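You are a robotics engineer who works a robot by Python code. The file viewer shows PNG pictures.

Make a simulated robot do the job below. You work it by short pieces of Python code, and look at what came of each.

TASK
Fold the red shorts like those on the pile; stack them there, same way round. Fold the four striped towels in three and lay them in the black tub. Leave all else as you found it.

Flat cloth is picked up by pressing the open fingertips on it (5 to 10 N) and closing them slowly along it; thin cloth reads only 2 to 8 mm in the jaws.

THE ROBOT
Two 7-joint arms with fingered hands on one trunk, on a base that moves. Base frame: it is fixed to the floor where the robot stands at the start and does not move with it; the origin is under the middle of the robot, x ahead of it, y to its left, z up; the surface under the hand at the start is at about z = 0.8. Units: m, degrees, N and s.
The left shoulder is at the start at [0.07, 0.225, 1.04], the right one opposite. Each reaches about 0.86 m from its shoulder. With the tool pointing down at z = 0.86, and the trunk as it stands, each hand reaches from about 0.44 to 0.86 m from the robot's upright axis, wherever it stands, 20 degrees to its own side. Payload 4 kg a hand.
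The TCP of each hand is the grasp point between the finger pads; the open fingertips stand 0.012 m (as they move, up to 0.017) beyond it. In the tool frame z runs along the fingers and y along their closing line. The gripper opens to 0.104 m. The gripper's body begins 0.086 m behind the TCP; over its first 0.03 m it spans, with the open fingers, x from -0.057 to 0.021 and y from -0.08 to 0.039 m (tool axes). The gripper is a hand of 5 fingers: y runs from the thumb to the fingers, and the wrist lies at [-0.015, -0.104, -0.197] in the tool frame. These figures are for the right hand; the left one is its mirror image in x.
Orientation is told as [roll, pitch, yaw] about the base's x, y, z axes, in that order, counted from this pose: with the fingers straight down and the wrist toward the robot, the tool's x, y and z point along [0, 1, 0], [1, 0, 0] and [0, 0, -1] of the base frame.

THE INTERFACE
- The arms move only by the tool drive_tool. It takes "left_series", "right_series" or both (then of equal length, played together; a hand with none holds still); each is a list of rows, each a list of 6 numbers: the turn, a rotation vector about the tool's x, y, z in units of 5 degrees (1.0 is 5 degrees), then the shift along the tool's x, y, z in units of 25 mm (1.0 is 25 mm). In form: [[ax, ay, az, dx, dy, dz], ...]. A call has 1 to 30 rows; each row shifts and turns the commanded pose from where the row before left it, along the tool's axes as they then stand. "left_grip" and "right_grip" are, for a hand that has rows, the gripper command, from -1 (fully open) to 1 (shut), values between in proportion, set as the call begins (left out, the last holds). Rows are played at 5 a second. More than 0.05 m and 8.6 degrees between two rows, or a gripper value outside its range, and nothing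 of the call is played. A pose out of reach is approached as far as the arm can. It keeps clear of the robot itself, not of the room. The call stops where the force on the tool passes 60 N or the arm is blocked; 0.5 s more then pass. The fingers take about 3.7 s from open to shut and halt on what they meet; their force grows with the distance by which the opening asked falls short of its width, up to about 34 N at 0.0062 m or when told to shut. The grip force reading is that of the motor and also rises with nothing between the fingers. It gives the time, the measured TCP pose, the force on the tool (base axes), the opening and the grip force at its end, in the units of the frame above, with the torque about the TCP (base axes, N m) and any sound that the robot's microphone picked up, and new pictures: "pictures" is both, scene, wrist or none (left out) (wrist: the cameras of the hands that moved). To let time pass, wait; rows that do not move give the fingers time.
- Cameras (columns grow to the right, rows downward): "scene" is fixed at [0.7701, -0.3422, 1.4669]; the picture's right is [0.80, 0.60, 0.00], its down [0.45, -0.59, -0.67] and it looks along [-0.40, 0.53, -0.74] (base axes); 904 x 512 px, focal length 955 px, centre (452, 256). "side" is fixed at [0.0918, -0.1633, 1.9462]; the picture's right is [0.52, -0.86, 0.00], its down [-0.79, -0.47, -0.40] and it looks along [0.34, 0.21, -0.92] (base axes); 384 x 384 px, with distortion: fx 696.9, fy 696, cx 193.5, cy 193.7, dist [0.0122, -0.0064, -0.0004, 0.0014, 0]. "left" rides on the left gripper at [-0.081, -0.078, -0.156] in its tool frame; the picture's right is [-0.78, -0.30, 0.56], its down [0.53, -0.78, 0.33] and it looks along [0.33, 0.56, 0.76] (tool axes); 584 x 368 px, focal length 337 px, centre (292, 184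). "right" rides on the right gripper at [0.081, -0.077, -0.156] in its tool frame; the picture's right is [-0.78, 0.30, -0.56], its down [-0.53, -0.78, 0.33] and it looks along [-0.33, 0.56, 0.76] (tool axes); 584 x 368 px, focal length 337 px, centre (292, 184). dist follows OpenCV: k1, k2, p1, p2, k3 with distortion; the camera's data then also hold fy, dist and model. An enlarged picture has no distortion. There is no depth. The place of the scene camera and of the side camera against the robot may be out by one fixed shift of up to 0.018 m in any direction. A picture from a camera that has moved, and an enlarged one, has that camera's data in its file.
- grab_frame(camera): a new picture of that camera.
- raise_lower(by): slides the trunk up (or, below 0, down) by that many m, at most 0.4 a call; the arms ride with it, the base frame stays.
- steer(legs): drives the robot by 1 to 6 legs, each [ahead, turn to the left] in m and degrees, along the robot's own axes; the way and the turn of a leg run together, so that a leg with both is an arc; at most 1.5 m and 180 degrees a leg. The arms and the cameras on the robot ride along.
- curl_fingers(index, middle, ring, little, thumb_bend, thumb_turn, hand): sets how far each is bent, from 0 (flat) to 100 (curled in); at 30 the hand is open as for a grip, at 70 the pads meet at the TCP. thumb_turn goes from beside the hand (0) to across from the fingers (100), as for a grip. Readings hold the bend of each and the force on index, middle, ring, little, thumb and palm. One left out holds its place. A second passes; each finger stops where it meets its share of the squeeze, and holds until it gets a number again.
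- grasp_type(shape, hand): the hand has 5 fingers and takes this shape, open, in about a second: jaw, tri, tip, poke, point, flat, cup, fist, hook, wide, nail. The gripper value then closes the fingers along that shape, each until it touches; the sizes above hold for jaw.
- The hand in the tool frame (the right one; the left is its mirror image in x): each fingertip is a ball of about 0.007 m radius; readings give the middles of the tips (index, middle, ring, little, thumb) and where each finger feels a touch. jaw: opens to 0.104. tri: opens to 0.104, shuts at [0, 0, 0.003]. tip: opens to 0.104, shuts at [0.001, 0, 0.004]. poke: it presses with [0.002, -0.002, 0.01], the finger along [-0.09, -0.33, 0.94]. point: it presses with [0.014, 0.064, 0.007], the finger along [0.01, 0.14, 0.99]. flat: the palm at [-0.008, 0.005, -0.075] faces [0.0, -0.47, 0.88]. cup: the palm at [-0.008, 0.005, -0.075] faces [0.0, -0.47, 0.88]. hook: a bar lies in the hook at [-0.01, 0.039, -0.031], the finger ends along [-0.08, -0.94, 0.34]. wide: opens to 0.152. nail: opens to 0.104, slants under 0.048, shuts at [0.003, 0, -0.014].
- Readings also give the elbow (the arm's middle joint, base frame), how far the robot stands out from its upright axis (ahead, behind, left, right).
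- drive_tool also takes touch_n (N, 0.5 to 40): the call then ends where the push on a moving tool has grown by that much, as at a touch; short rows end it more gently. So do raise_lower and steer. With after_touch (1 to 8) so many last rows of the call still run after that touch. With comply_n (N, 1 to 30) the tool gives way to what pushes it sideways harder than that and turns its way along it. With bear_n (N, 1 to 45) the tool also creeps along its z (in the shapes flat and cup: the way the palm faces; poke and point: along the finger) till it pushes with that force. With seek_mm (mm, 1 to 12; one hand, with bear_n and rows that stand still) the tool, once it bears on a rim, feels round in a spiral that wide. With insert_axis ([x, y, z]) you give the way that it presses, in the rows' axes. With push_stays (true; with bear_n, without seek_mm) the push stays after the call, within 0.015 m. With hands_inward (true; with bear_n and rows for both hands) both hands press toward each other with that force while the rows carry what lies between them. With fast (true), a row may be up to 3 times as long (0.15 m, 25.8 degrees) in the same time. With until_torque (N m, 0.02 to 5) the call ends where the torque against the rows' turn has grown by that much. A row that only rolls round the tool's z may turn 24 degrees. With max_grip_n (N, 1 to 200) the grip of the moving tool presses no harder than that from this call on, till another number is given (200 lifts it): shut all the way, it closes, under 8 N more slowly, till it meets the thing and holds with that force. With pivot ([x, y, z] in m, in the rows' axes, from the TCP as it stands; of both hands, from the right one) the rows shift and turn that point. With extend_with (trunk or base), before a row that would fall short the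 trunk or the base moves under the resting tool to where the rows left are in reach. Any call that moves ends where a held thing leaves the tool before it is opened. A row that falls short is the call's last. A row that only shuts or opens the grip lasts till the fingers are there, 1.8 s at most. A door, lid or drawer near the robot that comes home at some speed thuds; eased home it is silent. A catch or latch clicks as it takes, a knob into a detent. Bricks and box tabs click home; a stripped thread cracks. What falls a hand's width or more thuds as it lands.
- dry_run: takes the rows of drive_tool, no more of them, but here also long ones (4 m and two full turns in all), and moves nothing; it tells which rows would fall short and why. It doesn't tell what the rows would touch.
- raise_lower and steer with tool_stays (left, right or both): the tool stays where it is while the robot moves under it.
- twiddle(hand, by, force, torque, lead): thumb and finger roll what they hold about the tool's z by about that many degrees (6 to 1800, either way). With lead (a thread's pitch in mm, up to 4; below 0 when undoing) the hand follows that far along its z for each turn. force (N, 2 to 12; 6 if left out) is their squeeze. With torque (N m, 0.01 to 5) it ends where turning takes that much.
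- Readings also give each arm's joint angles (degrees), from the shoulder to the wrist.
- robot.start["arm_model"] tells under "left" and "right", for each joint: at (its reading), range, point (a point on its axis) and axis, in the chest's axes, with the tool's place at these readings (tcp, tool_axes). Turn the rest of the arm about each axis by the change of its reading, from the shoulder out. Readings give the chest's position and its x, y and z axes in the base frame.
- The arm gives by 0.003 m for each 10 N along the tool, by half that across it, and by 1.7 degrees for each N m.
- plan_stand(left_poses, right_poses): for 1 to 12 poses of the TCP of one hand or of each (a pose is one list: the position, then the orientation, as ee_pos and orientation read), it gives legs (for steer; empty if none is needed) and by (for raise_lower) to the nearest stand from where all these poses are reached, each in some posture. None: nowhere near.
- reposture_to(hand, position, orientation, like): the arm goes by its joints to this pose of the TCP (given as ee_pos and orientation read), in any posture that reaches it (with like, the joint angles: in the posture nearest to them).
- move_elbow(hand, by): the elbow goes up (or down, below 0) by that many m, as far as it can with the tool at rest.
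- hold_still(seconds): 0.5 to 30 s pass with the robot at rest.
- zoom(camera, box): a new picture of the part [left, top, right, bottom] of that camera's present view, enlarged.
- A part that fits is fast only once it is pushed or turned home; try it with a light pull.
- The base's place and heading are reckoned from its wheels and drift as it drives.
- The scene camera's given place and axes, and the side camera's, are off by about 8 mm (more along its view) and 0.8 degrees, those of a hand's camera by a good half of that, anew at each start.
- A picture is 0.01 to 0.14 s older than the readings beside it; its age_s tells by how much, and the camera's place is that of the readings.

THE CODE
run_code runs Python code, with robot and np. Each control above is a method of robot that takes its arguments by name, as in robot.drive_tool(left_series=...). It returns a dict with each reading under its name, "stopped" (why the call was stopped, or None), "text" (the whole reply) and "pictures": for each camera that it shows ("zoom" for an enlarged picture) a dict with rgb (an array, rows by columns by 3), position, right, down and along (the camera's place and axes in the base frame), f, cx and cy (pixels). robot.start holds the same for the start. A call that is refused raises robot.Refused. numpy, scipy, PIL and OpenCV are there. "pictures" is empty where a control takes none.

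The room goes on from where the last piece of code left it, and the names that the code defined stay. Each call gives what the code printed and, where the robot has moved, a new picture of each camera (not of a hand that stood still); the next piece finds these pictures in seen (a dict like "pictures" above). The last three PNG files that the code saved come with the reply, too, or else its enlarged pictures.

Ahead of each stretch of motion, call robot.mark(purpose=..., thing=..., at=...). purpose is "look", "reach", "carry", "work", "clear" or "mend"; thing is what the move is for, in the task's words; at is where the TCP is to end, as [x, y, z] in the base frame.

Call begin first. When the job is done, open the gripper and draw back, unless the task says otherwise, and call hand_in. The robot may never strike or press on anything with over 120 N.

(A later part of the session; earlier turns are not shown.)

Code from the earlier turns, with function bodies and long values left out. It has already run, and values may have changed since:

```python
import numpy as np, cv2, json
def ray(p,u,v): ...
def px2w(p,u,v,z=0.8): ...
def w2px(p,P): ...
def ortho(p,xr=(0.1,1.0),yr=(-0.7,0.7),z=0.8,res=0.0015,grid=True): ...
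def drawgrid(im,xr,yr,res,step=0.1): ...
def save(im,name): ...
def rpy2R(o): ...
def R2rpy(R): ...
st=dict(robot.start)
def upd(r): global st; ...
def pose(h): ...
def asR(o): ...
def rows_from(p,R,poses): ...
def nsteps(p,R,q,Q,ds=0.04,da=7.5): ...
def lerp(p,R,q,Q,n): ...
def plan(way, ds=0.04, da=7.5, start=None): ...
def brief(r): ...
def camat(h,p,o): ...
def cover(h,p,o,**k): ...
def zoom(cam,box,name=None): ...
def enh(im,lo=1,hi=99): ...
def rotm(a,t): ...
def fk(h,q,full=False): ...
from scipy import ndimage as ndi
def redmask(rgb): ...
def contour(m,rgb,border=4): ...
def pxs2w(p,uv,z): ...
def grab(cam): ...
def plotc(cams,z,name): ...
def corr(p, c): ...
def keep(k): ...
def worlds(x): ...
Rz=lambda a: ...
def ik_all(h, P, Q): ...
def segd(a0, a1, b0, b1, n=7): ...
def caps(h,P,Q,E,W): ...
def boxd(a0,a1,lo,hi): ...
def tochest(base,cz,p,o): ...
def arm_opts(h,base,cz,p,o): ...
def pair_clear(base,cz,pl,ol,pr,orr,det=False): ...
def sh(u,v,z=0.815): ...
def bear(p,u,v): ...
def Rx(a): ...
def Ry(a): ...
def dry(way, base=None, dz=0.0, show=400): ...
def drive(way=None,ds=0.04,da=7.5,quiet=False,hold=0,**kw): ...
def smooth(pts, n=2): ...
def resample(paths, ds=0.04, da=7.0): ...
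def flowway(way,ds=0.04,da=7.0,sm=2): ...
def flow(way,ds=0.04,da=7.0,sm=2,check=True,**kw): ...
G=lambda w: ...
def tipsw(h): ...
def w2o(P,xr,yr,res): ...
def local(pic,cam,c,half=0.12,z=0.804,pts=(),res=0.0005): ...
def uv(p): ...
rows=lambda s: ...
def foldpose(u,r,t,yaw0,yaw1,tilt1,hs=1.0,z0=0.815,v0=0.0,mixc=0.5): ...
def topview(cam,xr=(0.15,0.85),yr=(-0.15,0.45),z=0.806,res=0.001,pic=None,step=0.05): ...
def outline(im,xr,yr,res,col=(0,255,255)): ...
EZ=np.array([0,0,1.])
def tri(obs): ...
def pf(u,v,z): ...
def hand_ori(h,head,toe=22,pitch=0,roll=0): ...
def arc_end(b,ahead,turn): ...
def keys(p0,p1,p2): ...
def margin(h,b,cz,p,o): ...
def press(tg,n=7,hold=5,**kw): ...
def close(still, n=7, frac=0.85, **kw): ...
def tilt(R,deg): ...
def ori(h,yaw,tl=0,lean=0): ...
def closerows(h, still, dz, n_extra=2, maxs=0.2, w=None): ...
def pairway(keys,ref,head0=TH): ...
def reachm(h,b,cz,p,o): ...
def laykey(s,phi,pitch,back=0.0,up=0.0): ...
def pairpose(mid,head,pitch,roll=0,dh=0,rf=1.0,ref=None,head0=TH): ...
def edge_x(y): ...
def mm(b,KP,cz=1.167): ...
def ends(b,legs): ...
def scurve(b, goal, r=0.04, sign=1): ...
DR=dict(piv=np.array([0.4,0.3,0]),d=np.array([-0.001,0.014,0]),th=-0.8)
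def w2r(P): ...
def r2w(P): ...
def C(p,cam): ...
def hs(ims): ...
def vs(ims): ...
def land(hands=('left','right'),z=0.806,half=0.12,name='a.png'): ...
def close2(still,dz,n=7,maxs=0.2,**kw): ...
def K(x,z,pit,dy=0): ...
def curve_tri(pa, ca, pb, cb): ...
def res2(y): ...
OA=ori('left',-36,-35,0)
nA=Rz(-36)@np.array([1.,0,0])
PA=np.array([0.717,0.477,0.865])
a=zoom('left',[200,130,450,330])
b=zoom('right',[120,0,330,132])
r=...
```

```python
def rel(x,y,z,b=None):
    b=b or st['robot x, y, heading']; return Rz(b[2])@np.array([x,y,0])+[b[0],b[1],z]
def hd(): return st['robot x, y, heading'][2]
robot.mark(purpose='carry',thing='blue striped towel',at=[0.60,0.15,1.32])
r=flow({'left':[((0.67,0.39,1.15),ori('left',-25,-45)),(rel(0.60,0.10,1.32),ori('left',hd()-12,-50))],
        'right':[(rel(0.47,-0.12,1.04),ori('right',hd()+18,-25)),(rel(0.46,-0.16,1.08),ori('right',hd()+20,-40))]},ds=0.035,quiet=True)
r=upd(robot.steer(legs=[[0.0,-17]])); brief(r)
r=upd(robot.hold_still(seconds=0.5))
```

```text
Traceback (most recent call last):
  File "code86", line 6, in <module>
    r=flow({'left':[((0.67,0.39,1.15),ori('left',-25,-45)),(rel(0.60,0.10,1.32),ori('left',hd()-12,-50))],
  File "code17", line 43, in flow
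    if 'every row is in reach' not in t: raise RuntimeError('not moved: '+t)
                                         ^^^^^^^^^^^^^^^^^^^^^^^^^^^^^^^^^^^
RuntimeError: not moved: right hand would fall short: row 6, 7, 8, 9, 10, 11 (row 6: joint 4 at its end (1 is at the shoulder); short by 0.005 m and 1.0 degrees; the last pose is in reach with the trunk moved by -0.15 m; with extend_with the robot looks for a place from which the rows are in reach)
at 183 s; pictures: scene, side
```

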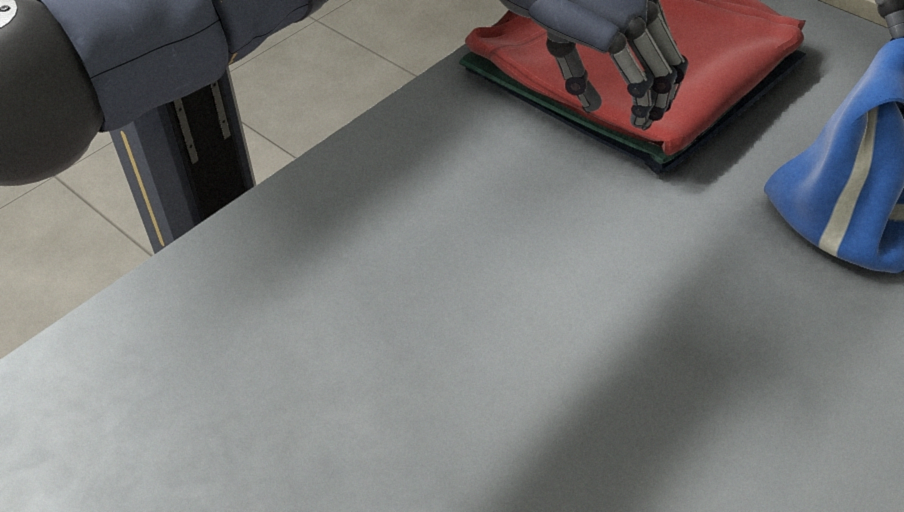

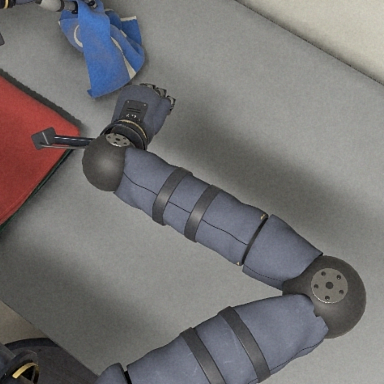

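```python
for yw,pit in [(35,-30),(45,-40),(55,-45)]:
    P=rel(0.53,-0.12,1.08); c=camat('right',P,ori('right',hd()+yw,pit))
    print(yw,pit,[w2px(c,rel(0.63,0.08,z))[0].round() for z in (1.2,1.07,0.95,0.85)],margin('right',st['robot x, y, heading'],1.166,P,ori('right',hd()+yw,pit)))
robot.mark(purpose='carry',thing='blue striped towel',at=[0.60,0.15,1.32])
r=flow({'left':[((0.67,0.39,1.15),ori('left',-25,-45)),(rel(0.62,0.10,1.32),ori('left',hd()-12,-50))],
        'right':[(rel(0.52,-0.10,1.04),ori('right',hd()+30,-25)),(rel(0.53,-0.14,1.08),ori('right',hd()+45,-42))]},ds=0.035,quiet=True)
r=upd(robot.steer(legs=[[0.0,-17]])); brief(r)
```

```text
35 -30 [array([277., -63.]), array([195.,  65.]), array([138., 154.]), array([101., 212.])] 0.052570177950330595
45 -40 [array([282.,   7.]), array([208., 113.]), array([150., 196.]), array([107., 258.])] 0.06134380977196064
55 -45 [array([297.,  49.]), array([228., 145.]), array([170., 226.]), array([126., 288.])] 0.08303664835851468
stopped: None t 187.7
  left [0.6212, 0.1522, 1.3195] [0.5, -50.0, -26.4] F [-0.6, 1.9, -0.5] w 0.0 gf 14.8 ff [0.0, 0.0, 0.1, 0.0, 0.0, 0.0] q [85.0, 31.3, -44.1, 110.8, 28.7, -77.9, 45.8] elb [0.44, 0.491, 1.157]
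  right [0.4761, -0.0566, 1.0803] [0.0, -42.0, 31.3] F [0.9, 1.5, -1.1] w 0.03 gf 0.0 ff [0.0, 0.1, 0.0, 0.0, 0.0, 0.1] q [93.9, 72.3, -96.5, 125.6, 45.6, -11.3, 44.7] elb [0.052, -0.358, 1.173]
  chest [-0.0021, 0.2044, 1.1673] base [-0.0024, 0.2023, -14.0]
at 188 s; pictures: scene, right, left, side
```

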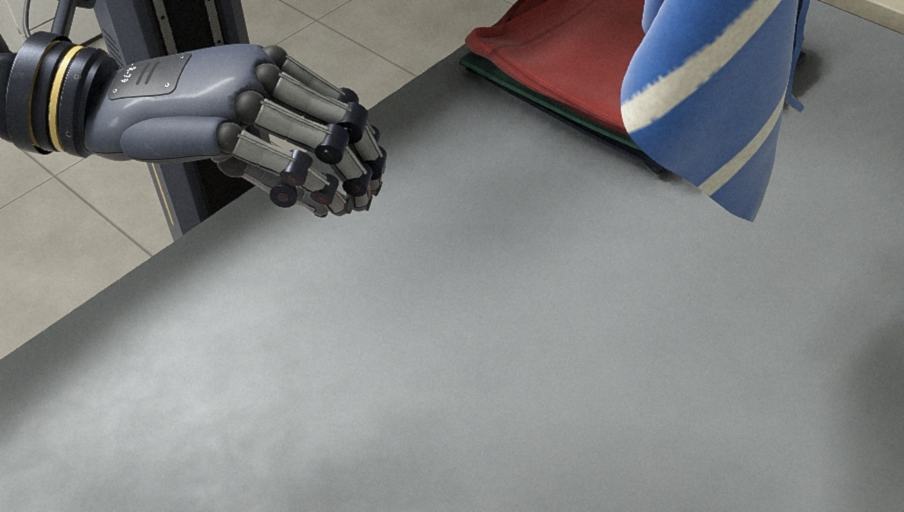

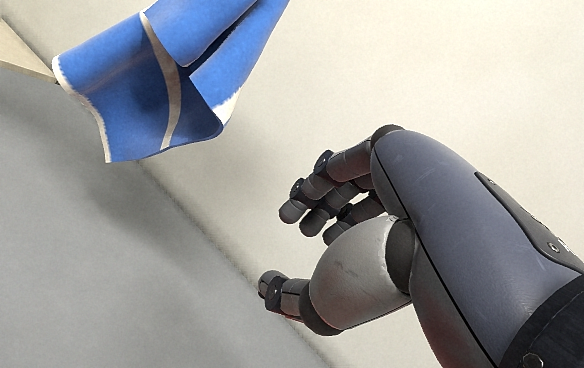

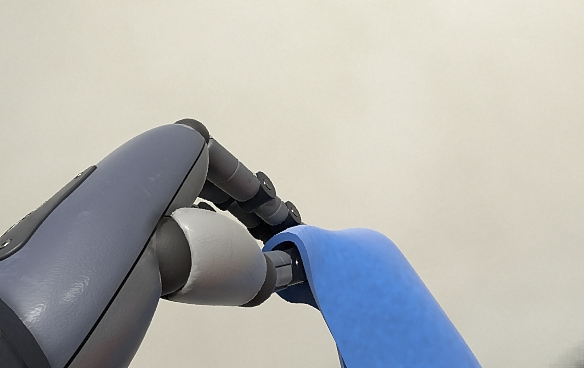

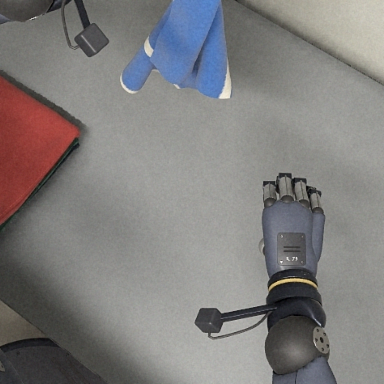

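```python
def big(z,f=1.6): return cv2.resize(enh(z['rgb']),None,fx=f,fy=f,interpolation=cv2.INTER_CUBIC)
r=upd(robot.hold_still(seconds=1.5))
B3=dict(right=zoom('right',[30,0,330,189]),side=zoom('side',[110,0,250,140]),scene=zoom('scene',[540,0,904,250]))
save(big(B3['right'],2),'a.png'); save(big(B3['side'],2),'b.png'); save(big(B3['scene'],1),'c.png')
```

```text
at 192 s; pictures: scene, side, a.png, b.png, c.png
```

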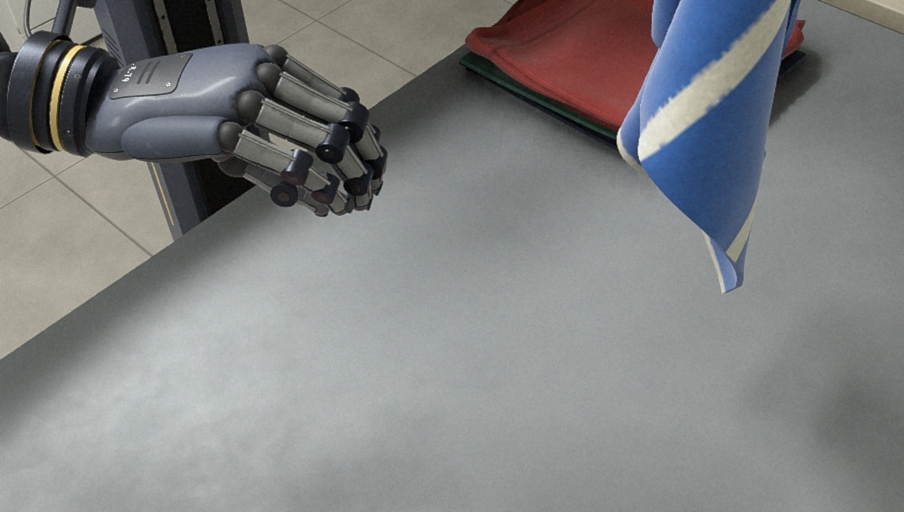

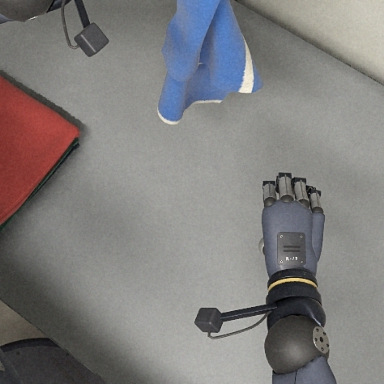

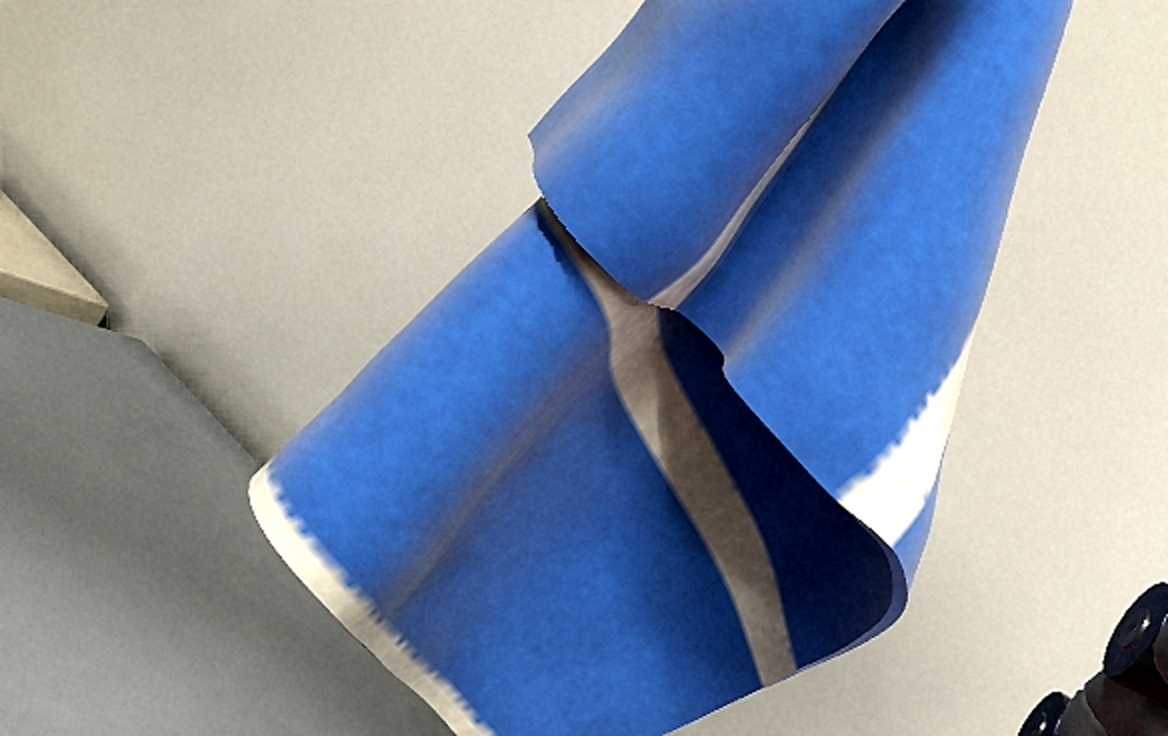

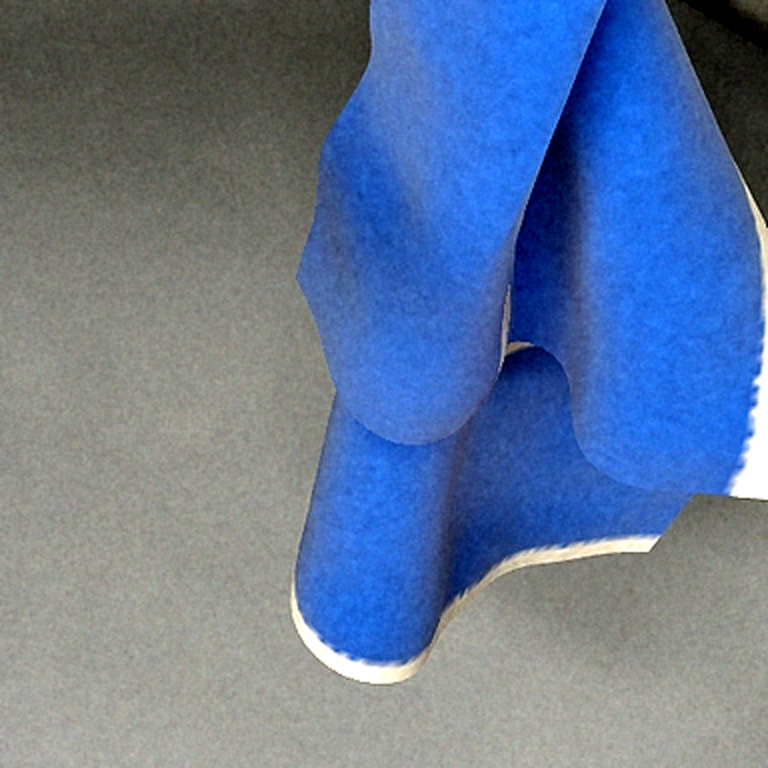

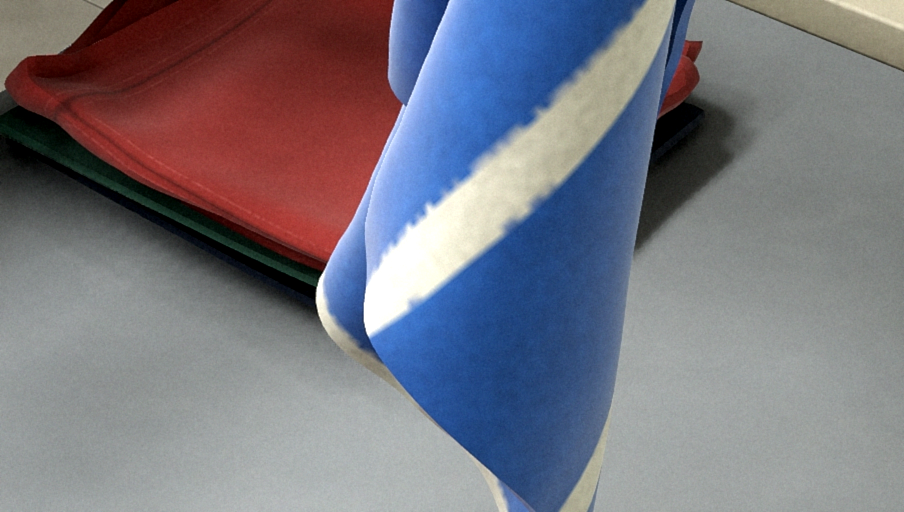

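```python
def colmask(rgb,col):
    hsv=cv2.cvtColor(cv2.GaussianBlur(rgb,(0,0),1),cv2.COLOR_RGB2HSV).astype(int); h,s,v=hsv[...,0],hsv[...,1],hsv[...,2]
    lo,hi,sm={'blue':(100,125,110),'pink':(155,179,60),'yellow':(17,32,110),'teal':(78,98,60)}[col]
    return (h>=lo)&(h<=hi)&(s>sm)&(v>45)
def settle(cam,col,maxs=12,tol=1.5):
    last=[];t=0
    while t<maxs:
        upd(robot.hold_still(seconds=0.5)); t+=0.5
        m=colmask(grab(cam)['rgb'],col); last.append(np.array(ndi.center_of_mass(m)))
        if len(last)>=4 and np.ptp(last[-4:],axis=0).max()<tol: break
    print('settled after',t,np.round(last[-6:],1).tolist())
settle('side','blue',maxs=20)
B3=dict(right=zoom('right',[30,0,330,189]),side=zoom('side',[110,0,270,160]),scene=zoom('scene',[540,0,904,300]))
save(big(B3['right'],2),'a.png'); save(big(B3['side'],2),'b.png'); save(big(B3['scene'],1),'c.png')
```

```text
settled after 2.5 [[49.7, 204.8], [49.3, 206.7], [49.7, 205.3], [49.7, 206.1], [49.6, 205.6]]
at 199 s; pictures: scene, side, a.png, b.png, c.png
```

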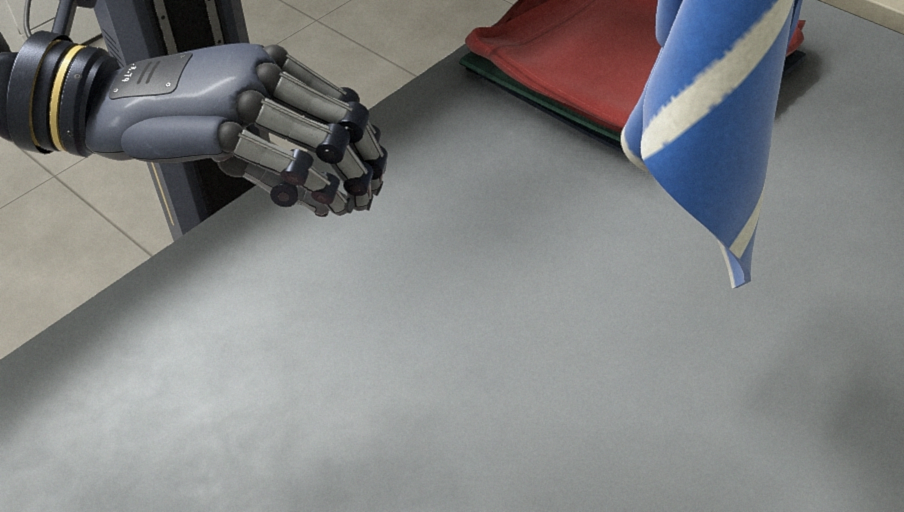

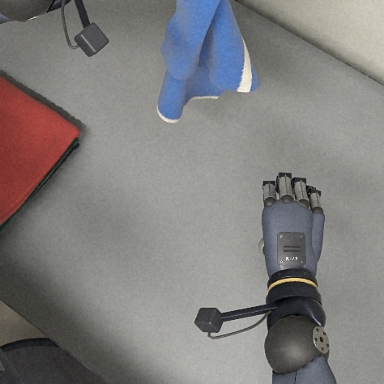

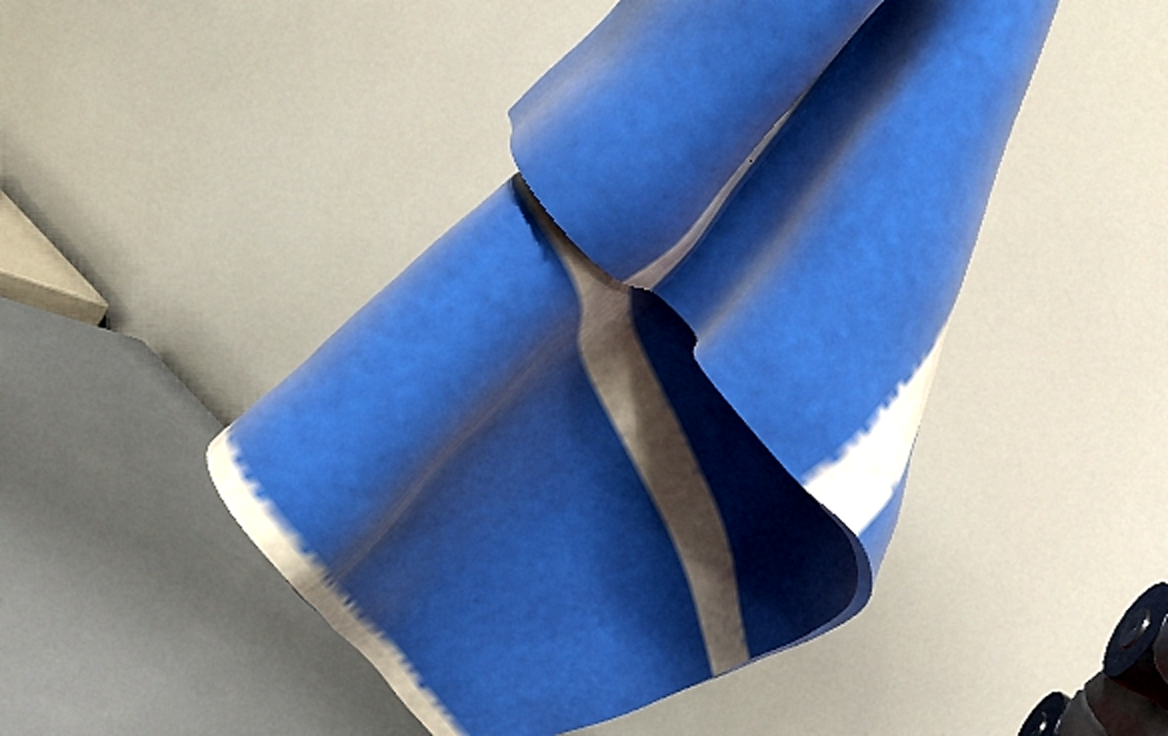

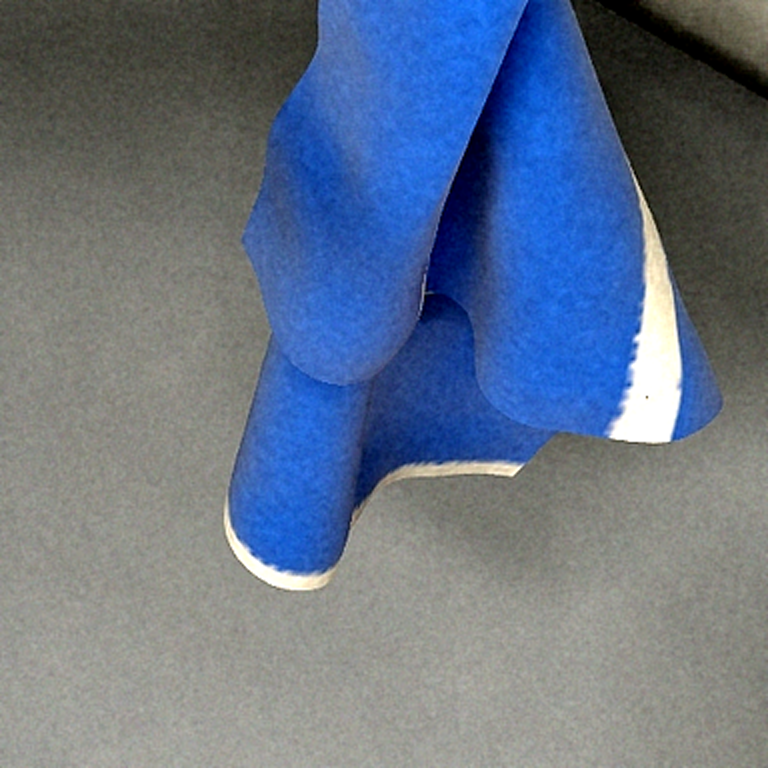

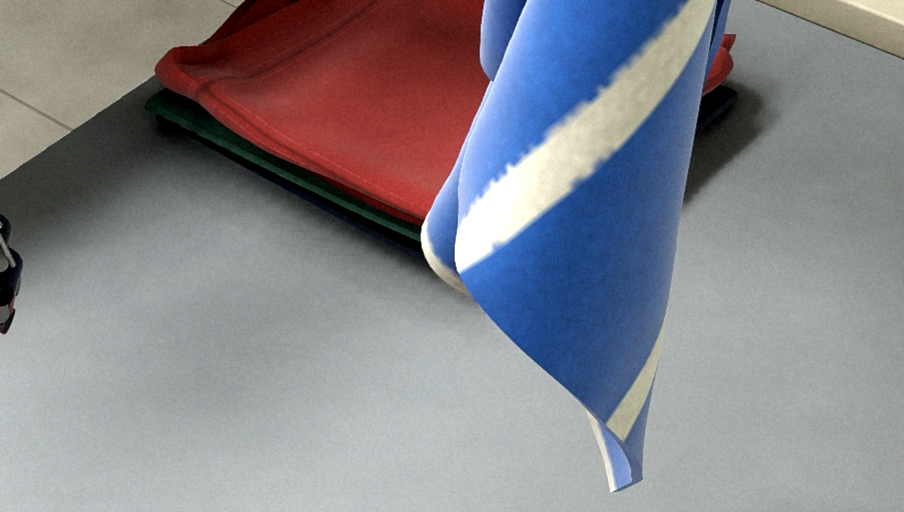

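```python
zR,zS,zC=C(B3['right'],'right'),C(B3['side'],'side'),C(B3['scene'],'scene')
print('B',tri([(zR,509/2,112/2),(zS,243/2,240/2)]))
print('low',tri([(zC,611,491),(zS,513/2,475/2)]))
print('stripe end',tri([(zC,460,272),(zS,672/2,441/2),(zR,858/2,535/2)]))
cr=np.array([(509,112),(513,160),(535,200),(570,245),(620,283),(645,289),(690,330),(695,352),(740,420),(800,485),(850,530)])/2
cs=np.array([(262,290),(275,345),(310,378),(350,385),(400,355),(432,294),(475,340),(485,395),(530,425)])/2
for o in curve_tri(zS,cs,zR,cr): print(o)
print('short edge')
for o in curve_tri(zS,np.array([(262,180),(272,125),(300,85),(318,45)])/2,zR,np.array([(509,112),(545,75),(585,38),(618,0)])/2): print(o)
print('white hem')
for o in curve_tri(zS,np.array([(226,520),(250,565),(300,590),(335,570),(355,522),(400,478)])/2,zR,np.array([(222,430),(207,455),(215,495),(270,560),(330,625),(420,730)])/2): print(o)
im=grab('scene')['rgb'].copy(); sc=C(grab('scene'),'scene')
for P in tipsw('right'): cv2.circle(im,tuple(int(x) for x in w2px(sc,P)[0]),2,(0,255,255),-1)
save(cv2.resize(im[100:250,240:420],None,fx=4,fy=4,interpolation=cv2.INTER_CUBIC),'a.png')
```

```text
B (array([0.586, 0.195, 1.118]), [6.4, 4.7])
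low (array([0.657, 0.138, 0.933]), [0.5, 0.3])
stripe end (array([0.606, 0.056, 1.091]), [3.0, 3.0, 5.3])
(array([0.572, 0.181, 1.119]), [2.6, 3.7])
(array([0.557, 0.167, 1.121]), [2.3, 3.3])
(array([0.556, 0.155, 1.113]), [0.1, 0.1])
(array([0.563, 0.146, 1.107]), [0.1, 0.2])
(array([0.582, 0.14 , 1.103]), [0.1, 0.1])
(array([0.606, 0.143, 1.103]), [0.1, 0.2])
(array([0.598, 0.123, 1.104]), [0.0, 0.1])
(array([0.582, 0.11 , 1.106]), [0.0, 0.0])
(array([0.584, 0.095, 1.099]), [0.0, 0.1])
short edge
(array([0.598, 0.199, 1.131]), [0.0, 0.1])
(array([0.603, 0.198, 1.152]), [0.0, 0.1])
(array([0.612, 0.199, 1.159]), [7.6, 9.3])
(array([0.624, 0.204, 1.159]), [13.8, 16.5])
white hem
(array([0.555, 0.188, 1.005]), [3.6, 5.6])
(array([0.538, 0.169, 1.015]), [1.0, 1.7])
(array([0.543, 0.154, 1.006]), [0.0, 0.1])
(array([0.561, 0.152, 0.994]), [0.1, 0.2])
(array([0.588, 0.161, 0.978]), [0.1, 0.1])
(array([0.622, 0.164, 0.957]), [0.0, 0.1])
at 199 s; pictures: a.png
```

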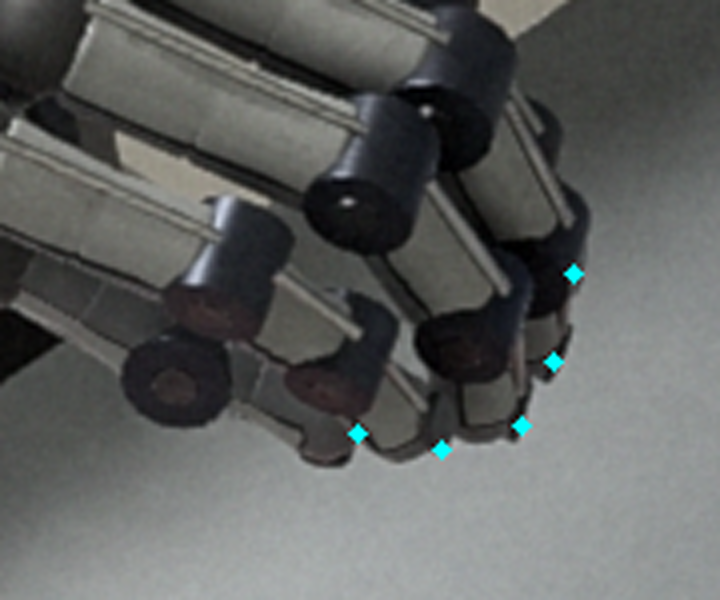

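```python
DR['d']=DR['d']+np.array([0.004,0.003,0])
def rori(h,yaw,tl=0,lean=0): return ori(h,hd()+yaw,tl,lean)
wl=[(rel(0.73,0.0,1.25),rori('left',-10,-52)),(rel(0.72,-0.02,1.17),rori('left',-8,-50)),(rel(0.58,-0.05,1.08),rori('left',-5,-42)),(rel(0.49,-0.05,1.035),rori('left',-5,-32))]
wr=[(rel(0.53,-0.22,1.05),rori('right',40,-30)),(rel(0.52,-0.27,1.0),rori('right',40,-20)),(rel(0.51,-0.29,0.97),rori('right',40,-15)),(rel(0.50,-0.29,0.96),rori('right',40,-15))]
b=st['robot x, y, heading']; print([round(float(pair_clear(b,1.167,*l,*r)),3) for l,r in zip(wl,wr)])
robot.mark(purpose='work',thing='blue striped towel, spread out',at=wl[-1][0].tolist())
r=flow({'left':wl,'right':wr},ds=0.022,hold=2,pictures='both')
```

```text
[0.099, 0.096, 0.091, 0.087]
stopped: None t 204.0
  left [0.4603, 0.0352, 1.0348] [-0.1, -31.7, -19.2] F [-1.2, 2.0, -0.9] w 0.0 gf 15.0 ff [0.1, 0.1, 0.0, 0.0, 0.0, 0.0] q [57.5, 6.9, -68.4, 124.0, -6.2, -108.8, 63.9] elb [0.399, 0.359, 0.997]
  right [0.4125, -0.1999, 0.9596] [0.1, -15.1, 26.2] F [2.0, -1.4, 0.1] w 0.03 gf 0.0 ff [0.0, 0.1, 0.0, 0.1, 0.0, 0.0] q [111.2, 83.1, -121.2, 116.4, 100.1, -28.5, -15.4] elb [-0.013, -0.36, 1.179]
  chest [-0.002, 0.2049, 1.1678] base [-0.0024, 0.2023, -14.0]
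at 204 s; pictures: scene, right, left, side
```

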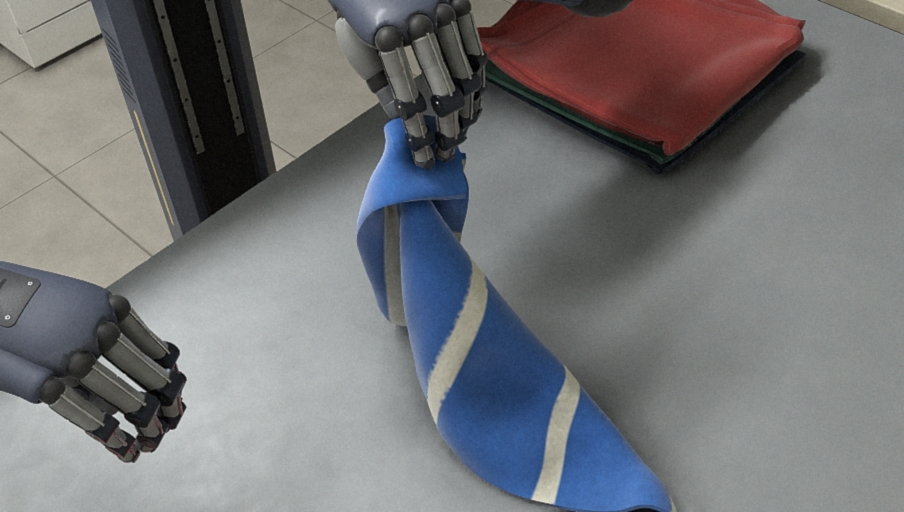

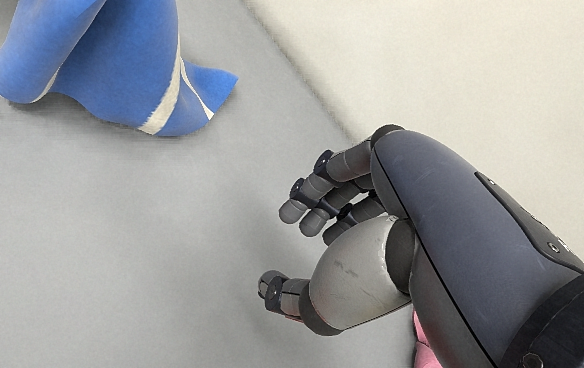

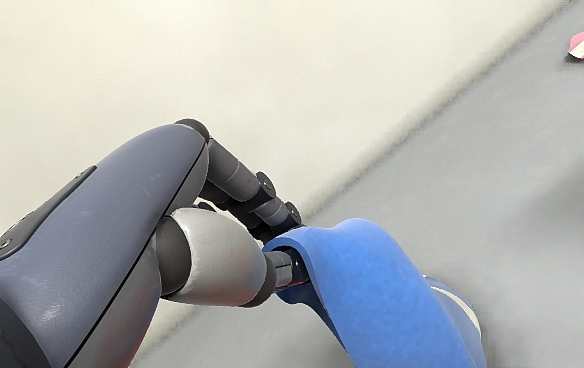

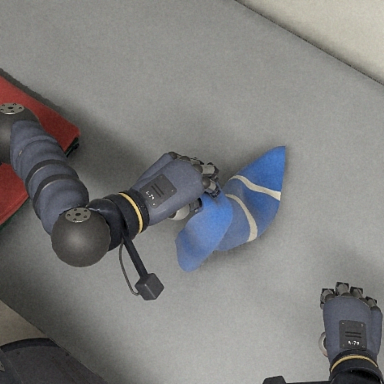

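```python
B4=dict(right=zoom('right',[0,0,250,158]),side=zoom('side',[150,135,300,285]),scene=zoom('scene',[280,100,620,400]))
save(big(B4['right'],1.8),'a.png'); save(big(B4['side'],2.2),'b.png'); save(big(B4['scene'],1),'c.png')
```

```text
at 207 s; pictures: a.png, b.png, c.png
```

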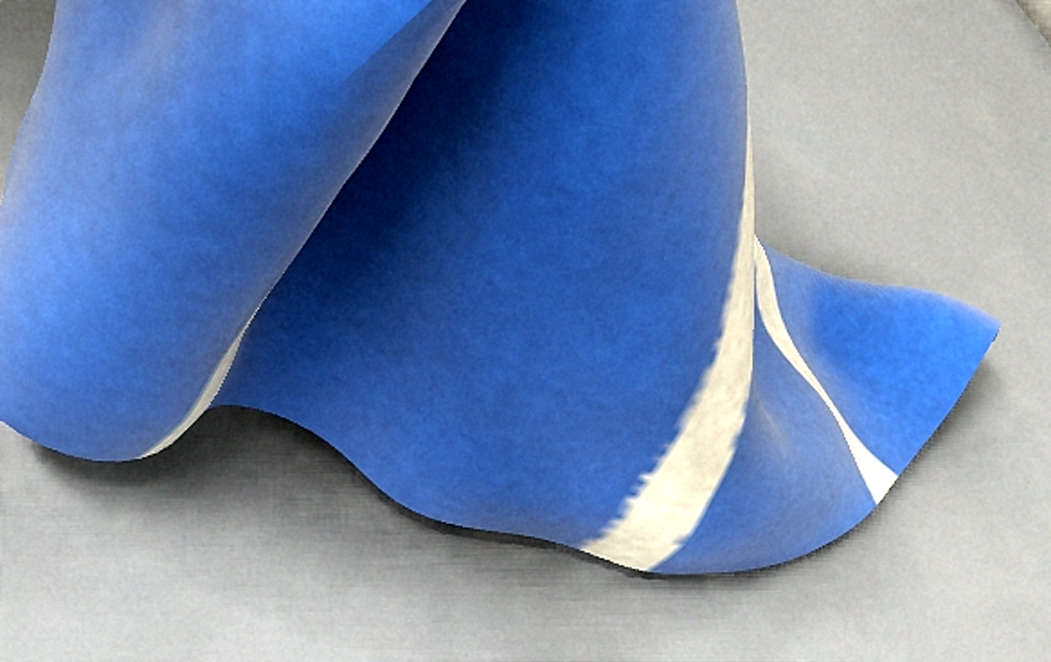

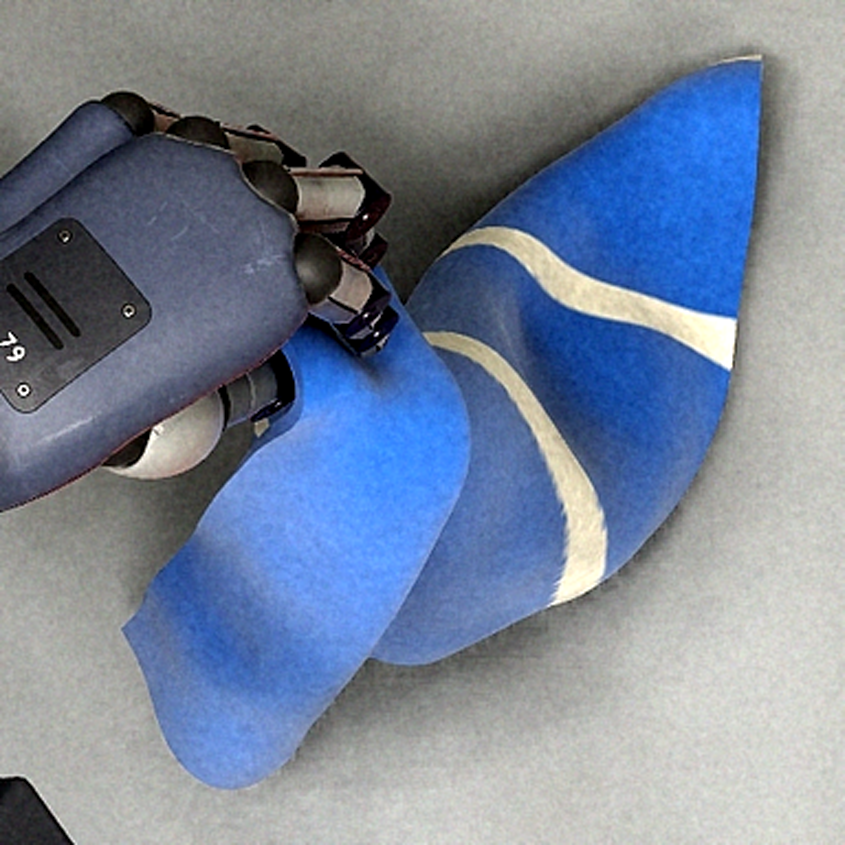

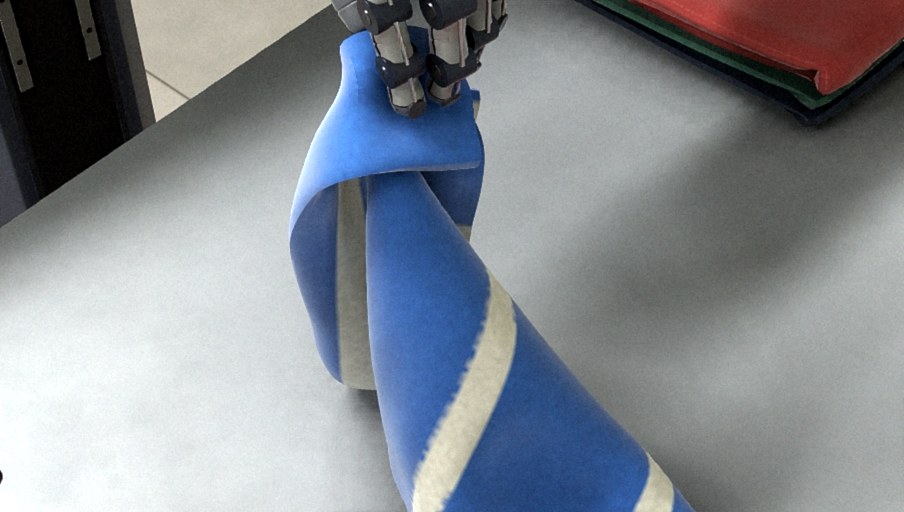

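```python
zS=C(B4['side'],'side'); print([px2w(zS,121/2.2,630/2.2,z) for z in (0.81,0.83)],px2w(zS,230/2.2,790/2.2,0.82))
wl=[((0.475,0.035,1.005),ori('left',-19,-30)),((0.54,0.05,0.955),ori('left',-19,-28)),((0.55,0.13,0.91),ori('left',-15,-25)),((0.515,0.205,0.885),ori('left',-12,-22))]
robot.mark(purpose='work',thing='blue striped towel, spread out',at=list(wl[-1][0]))
r=flow({'left':wl},ds=0.015,hold=1,pictures='both')
save(hs([topview(c,(0.25,0.8),(-0.2,0.35),0.81,0.001) for c in ('side','scene')]),'a.png')
```

```text
[array([0.428, 0.09 , 0.81 ]), array([0.422, 0.086, 0.83 ])] [0.399 0.033 0.82 ]
stopped: None t 211.7
  left [0.5156, 0.205, 0.8861] [-0.1, -22.2, -11.9] F [-1.6, 0.8, 1.8] w 0.0 gf 15.1 ff [0.0, 0.0, 0.0, 0.0, 0.0, 0.0] q [38.9, 40.6, -64.7, 129.8, -3.6, -86.9, 72.5] elb [0.335, 0.56, 0.969]
  right [0.4125, -0.2003, 0.9594] [0.1, -15.1, 26.2] F [1.7, -0.2, -0.6] w 0.03 gf 0.1 ff [0.0, 0.1, 0.0, 0.1, 0.1, 0.0] q [111.2, 83.1, -121.1, 116.3, 100.2, -28.6, -15.5] elb [-0.013, -0.36, 1.178]
  chest [-0.0019, 0.2048, 1.1673] base [-0.0024, 0.2023, -14.0]
at 212 s; pictures: scene, left, side, a.png
```

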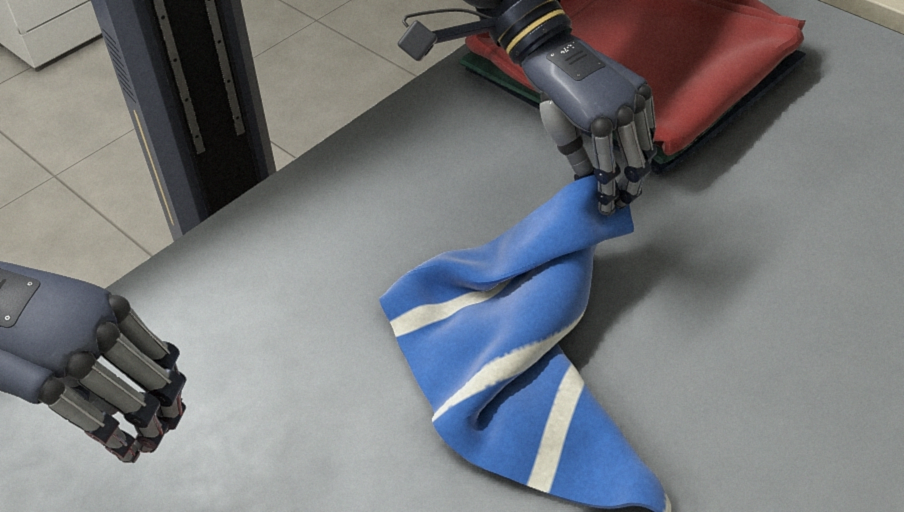

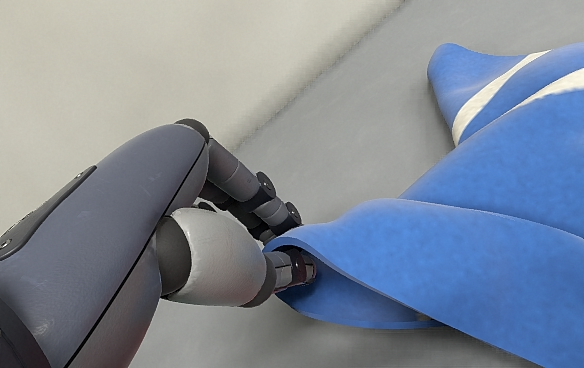

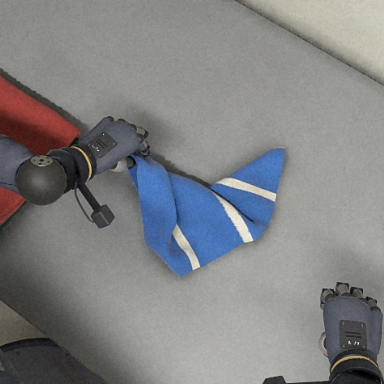

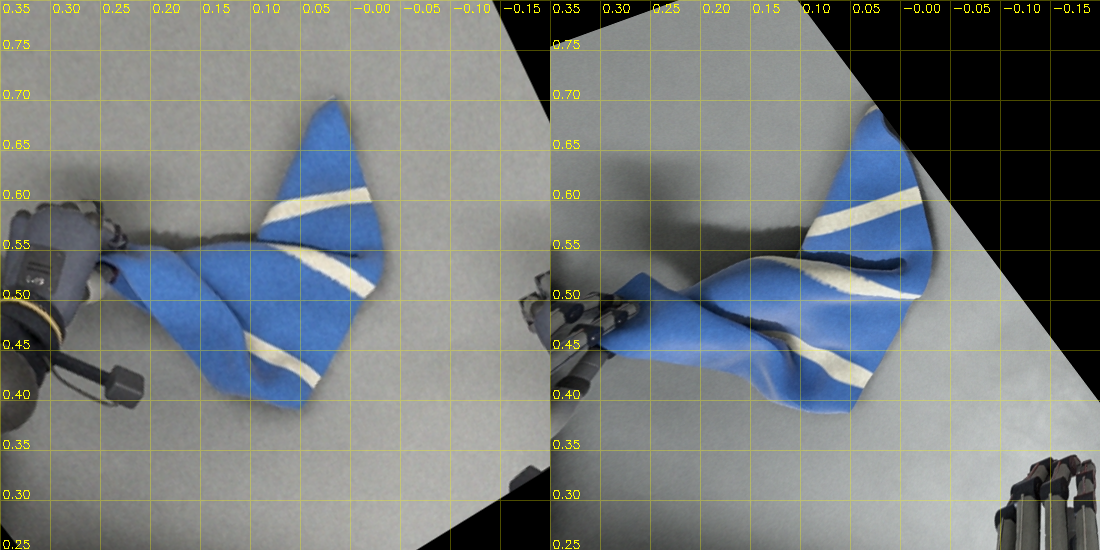

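```python
B5=dict(right=zoom('right',[0,0,250,158]),side=zoom('side',[125,145,265,285]),scene=zoom('scene',[350,160,650,400]))
save(big(B5['right'],1.8),'a.png'); save(big(B5['side'],2.2),'b.png'); save(big(B5['scene'],1),'c.png')
```

```text
at 212 s; pictures: a.png, b.png, c.png
```

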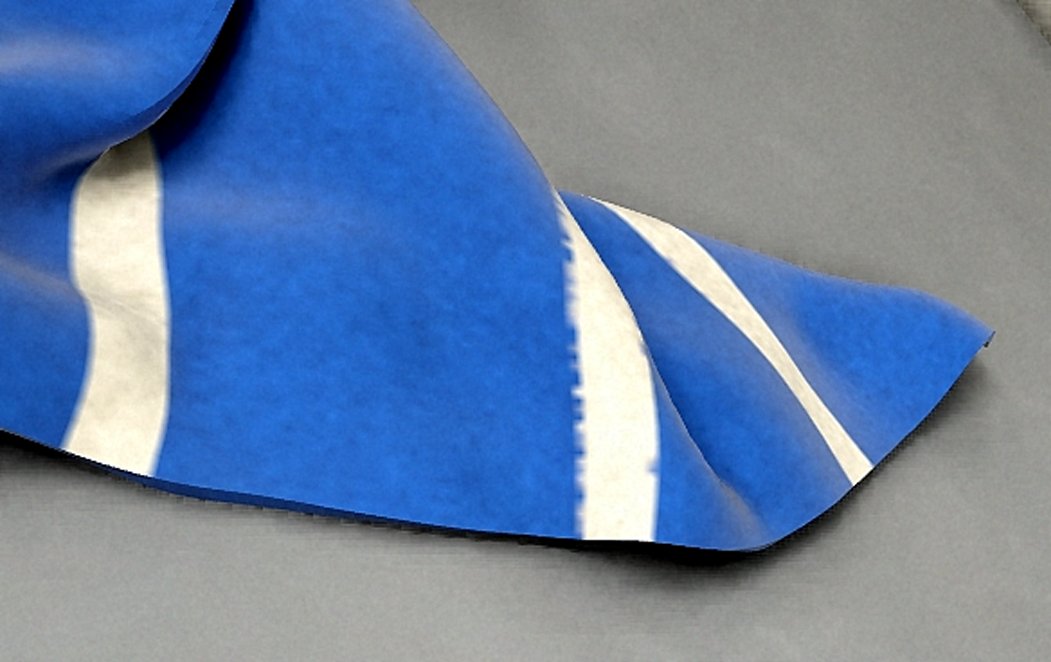

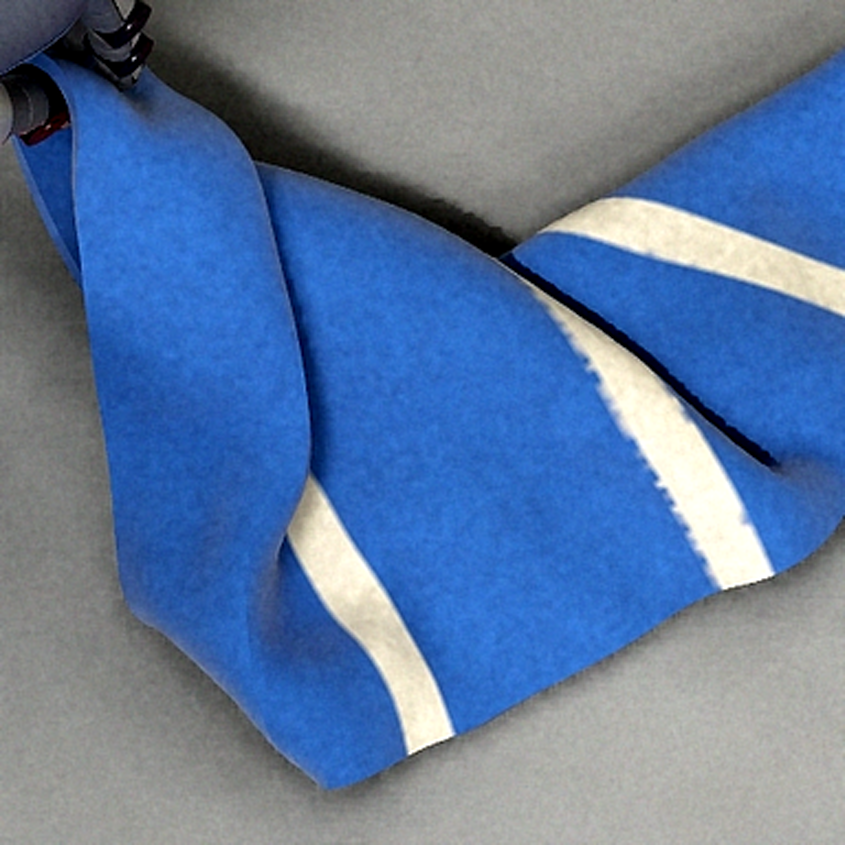

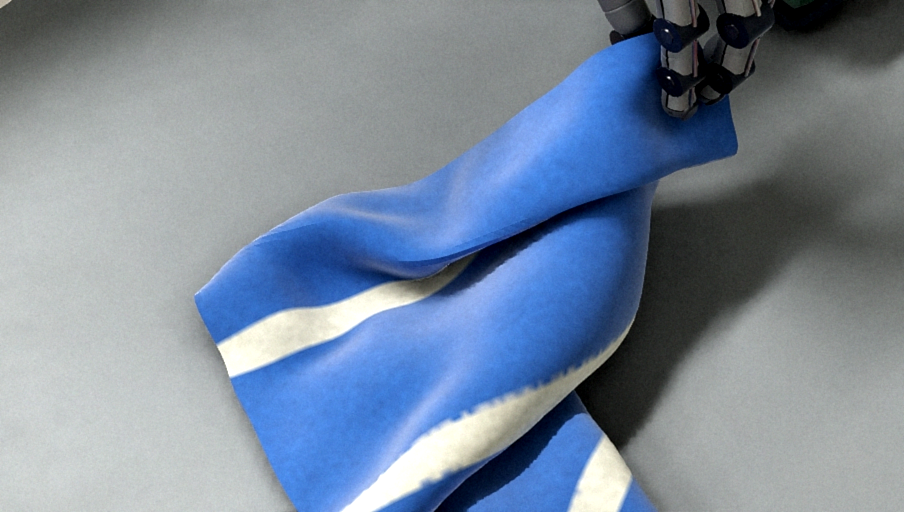

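```python
wl=[((0.58,0.19,0.885),ori('left',-15,-15)),((0.665,0.16,0.89),ori('left',-20,-12))]
robot.mark(purpose='work',thing='blue striped towel, spread out',at=list(wl[-1][0]))
r=flow({'left':wl},ds=0.015,hold=1,pictures='both')
save(hs([topview(c,(0.25,0.8),(-0.2,0.35),0.81,0.001) for c in ('side','scene')]),'a.png')
save(big(zoom('scene',[420,170,800,470]),1),'b.png')
```

```text
stopped: None t 214.7
  left [0.6655, 0.1608, 0.8895] [0.0, -12.0, -19.9] F [-0.5, 0.8, -0.5] w 0.0 gf 14.9 ff [0.1, 0.1, 0.0, 0.0, 0.1, 0.1] q [55.5, 30.9, -60.0, 93.8, 24.8, -67.5, 50.3] elb [0.397, 0.497, 1.011]
  right [0.4124, -0.2, 0.9598] [0.0, -15.1, 26.2] F [1.8, 2.3, -1.2] w 0.03 gf 0.1 ff [0.1, 0.0, 0.0, 0.0, 0.1, 0.0] q [111.2, 83.1, -121.2, 116.3, 100.2, -28.6, -15.5] elb [-0.013, -0.36, 1.179]
  chest [-0.0021, 0.2053, 1.1677] base [-0.0024, 0.2023, -14.0]
at 215 s; pictures: scene, left, side, a.png, b.png
```

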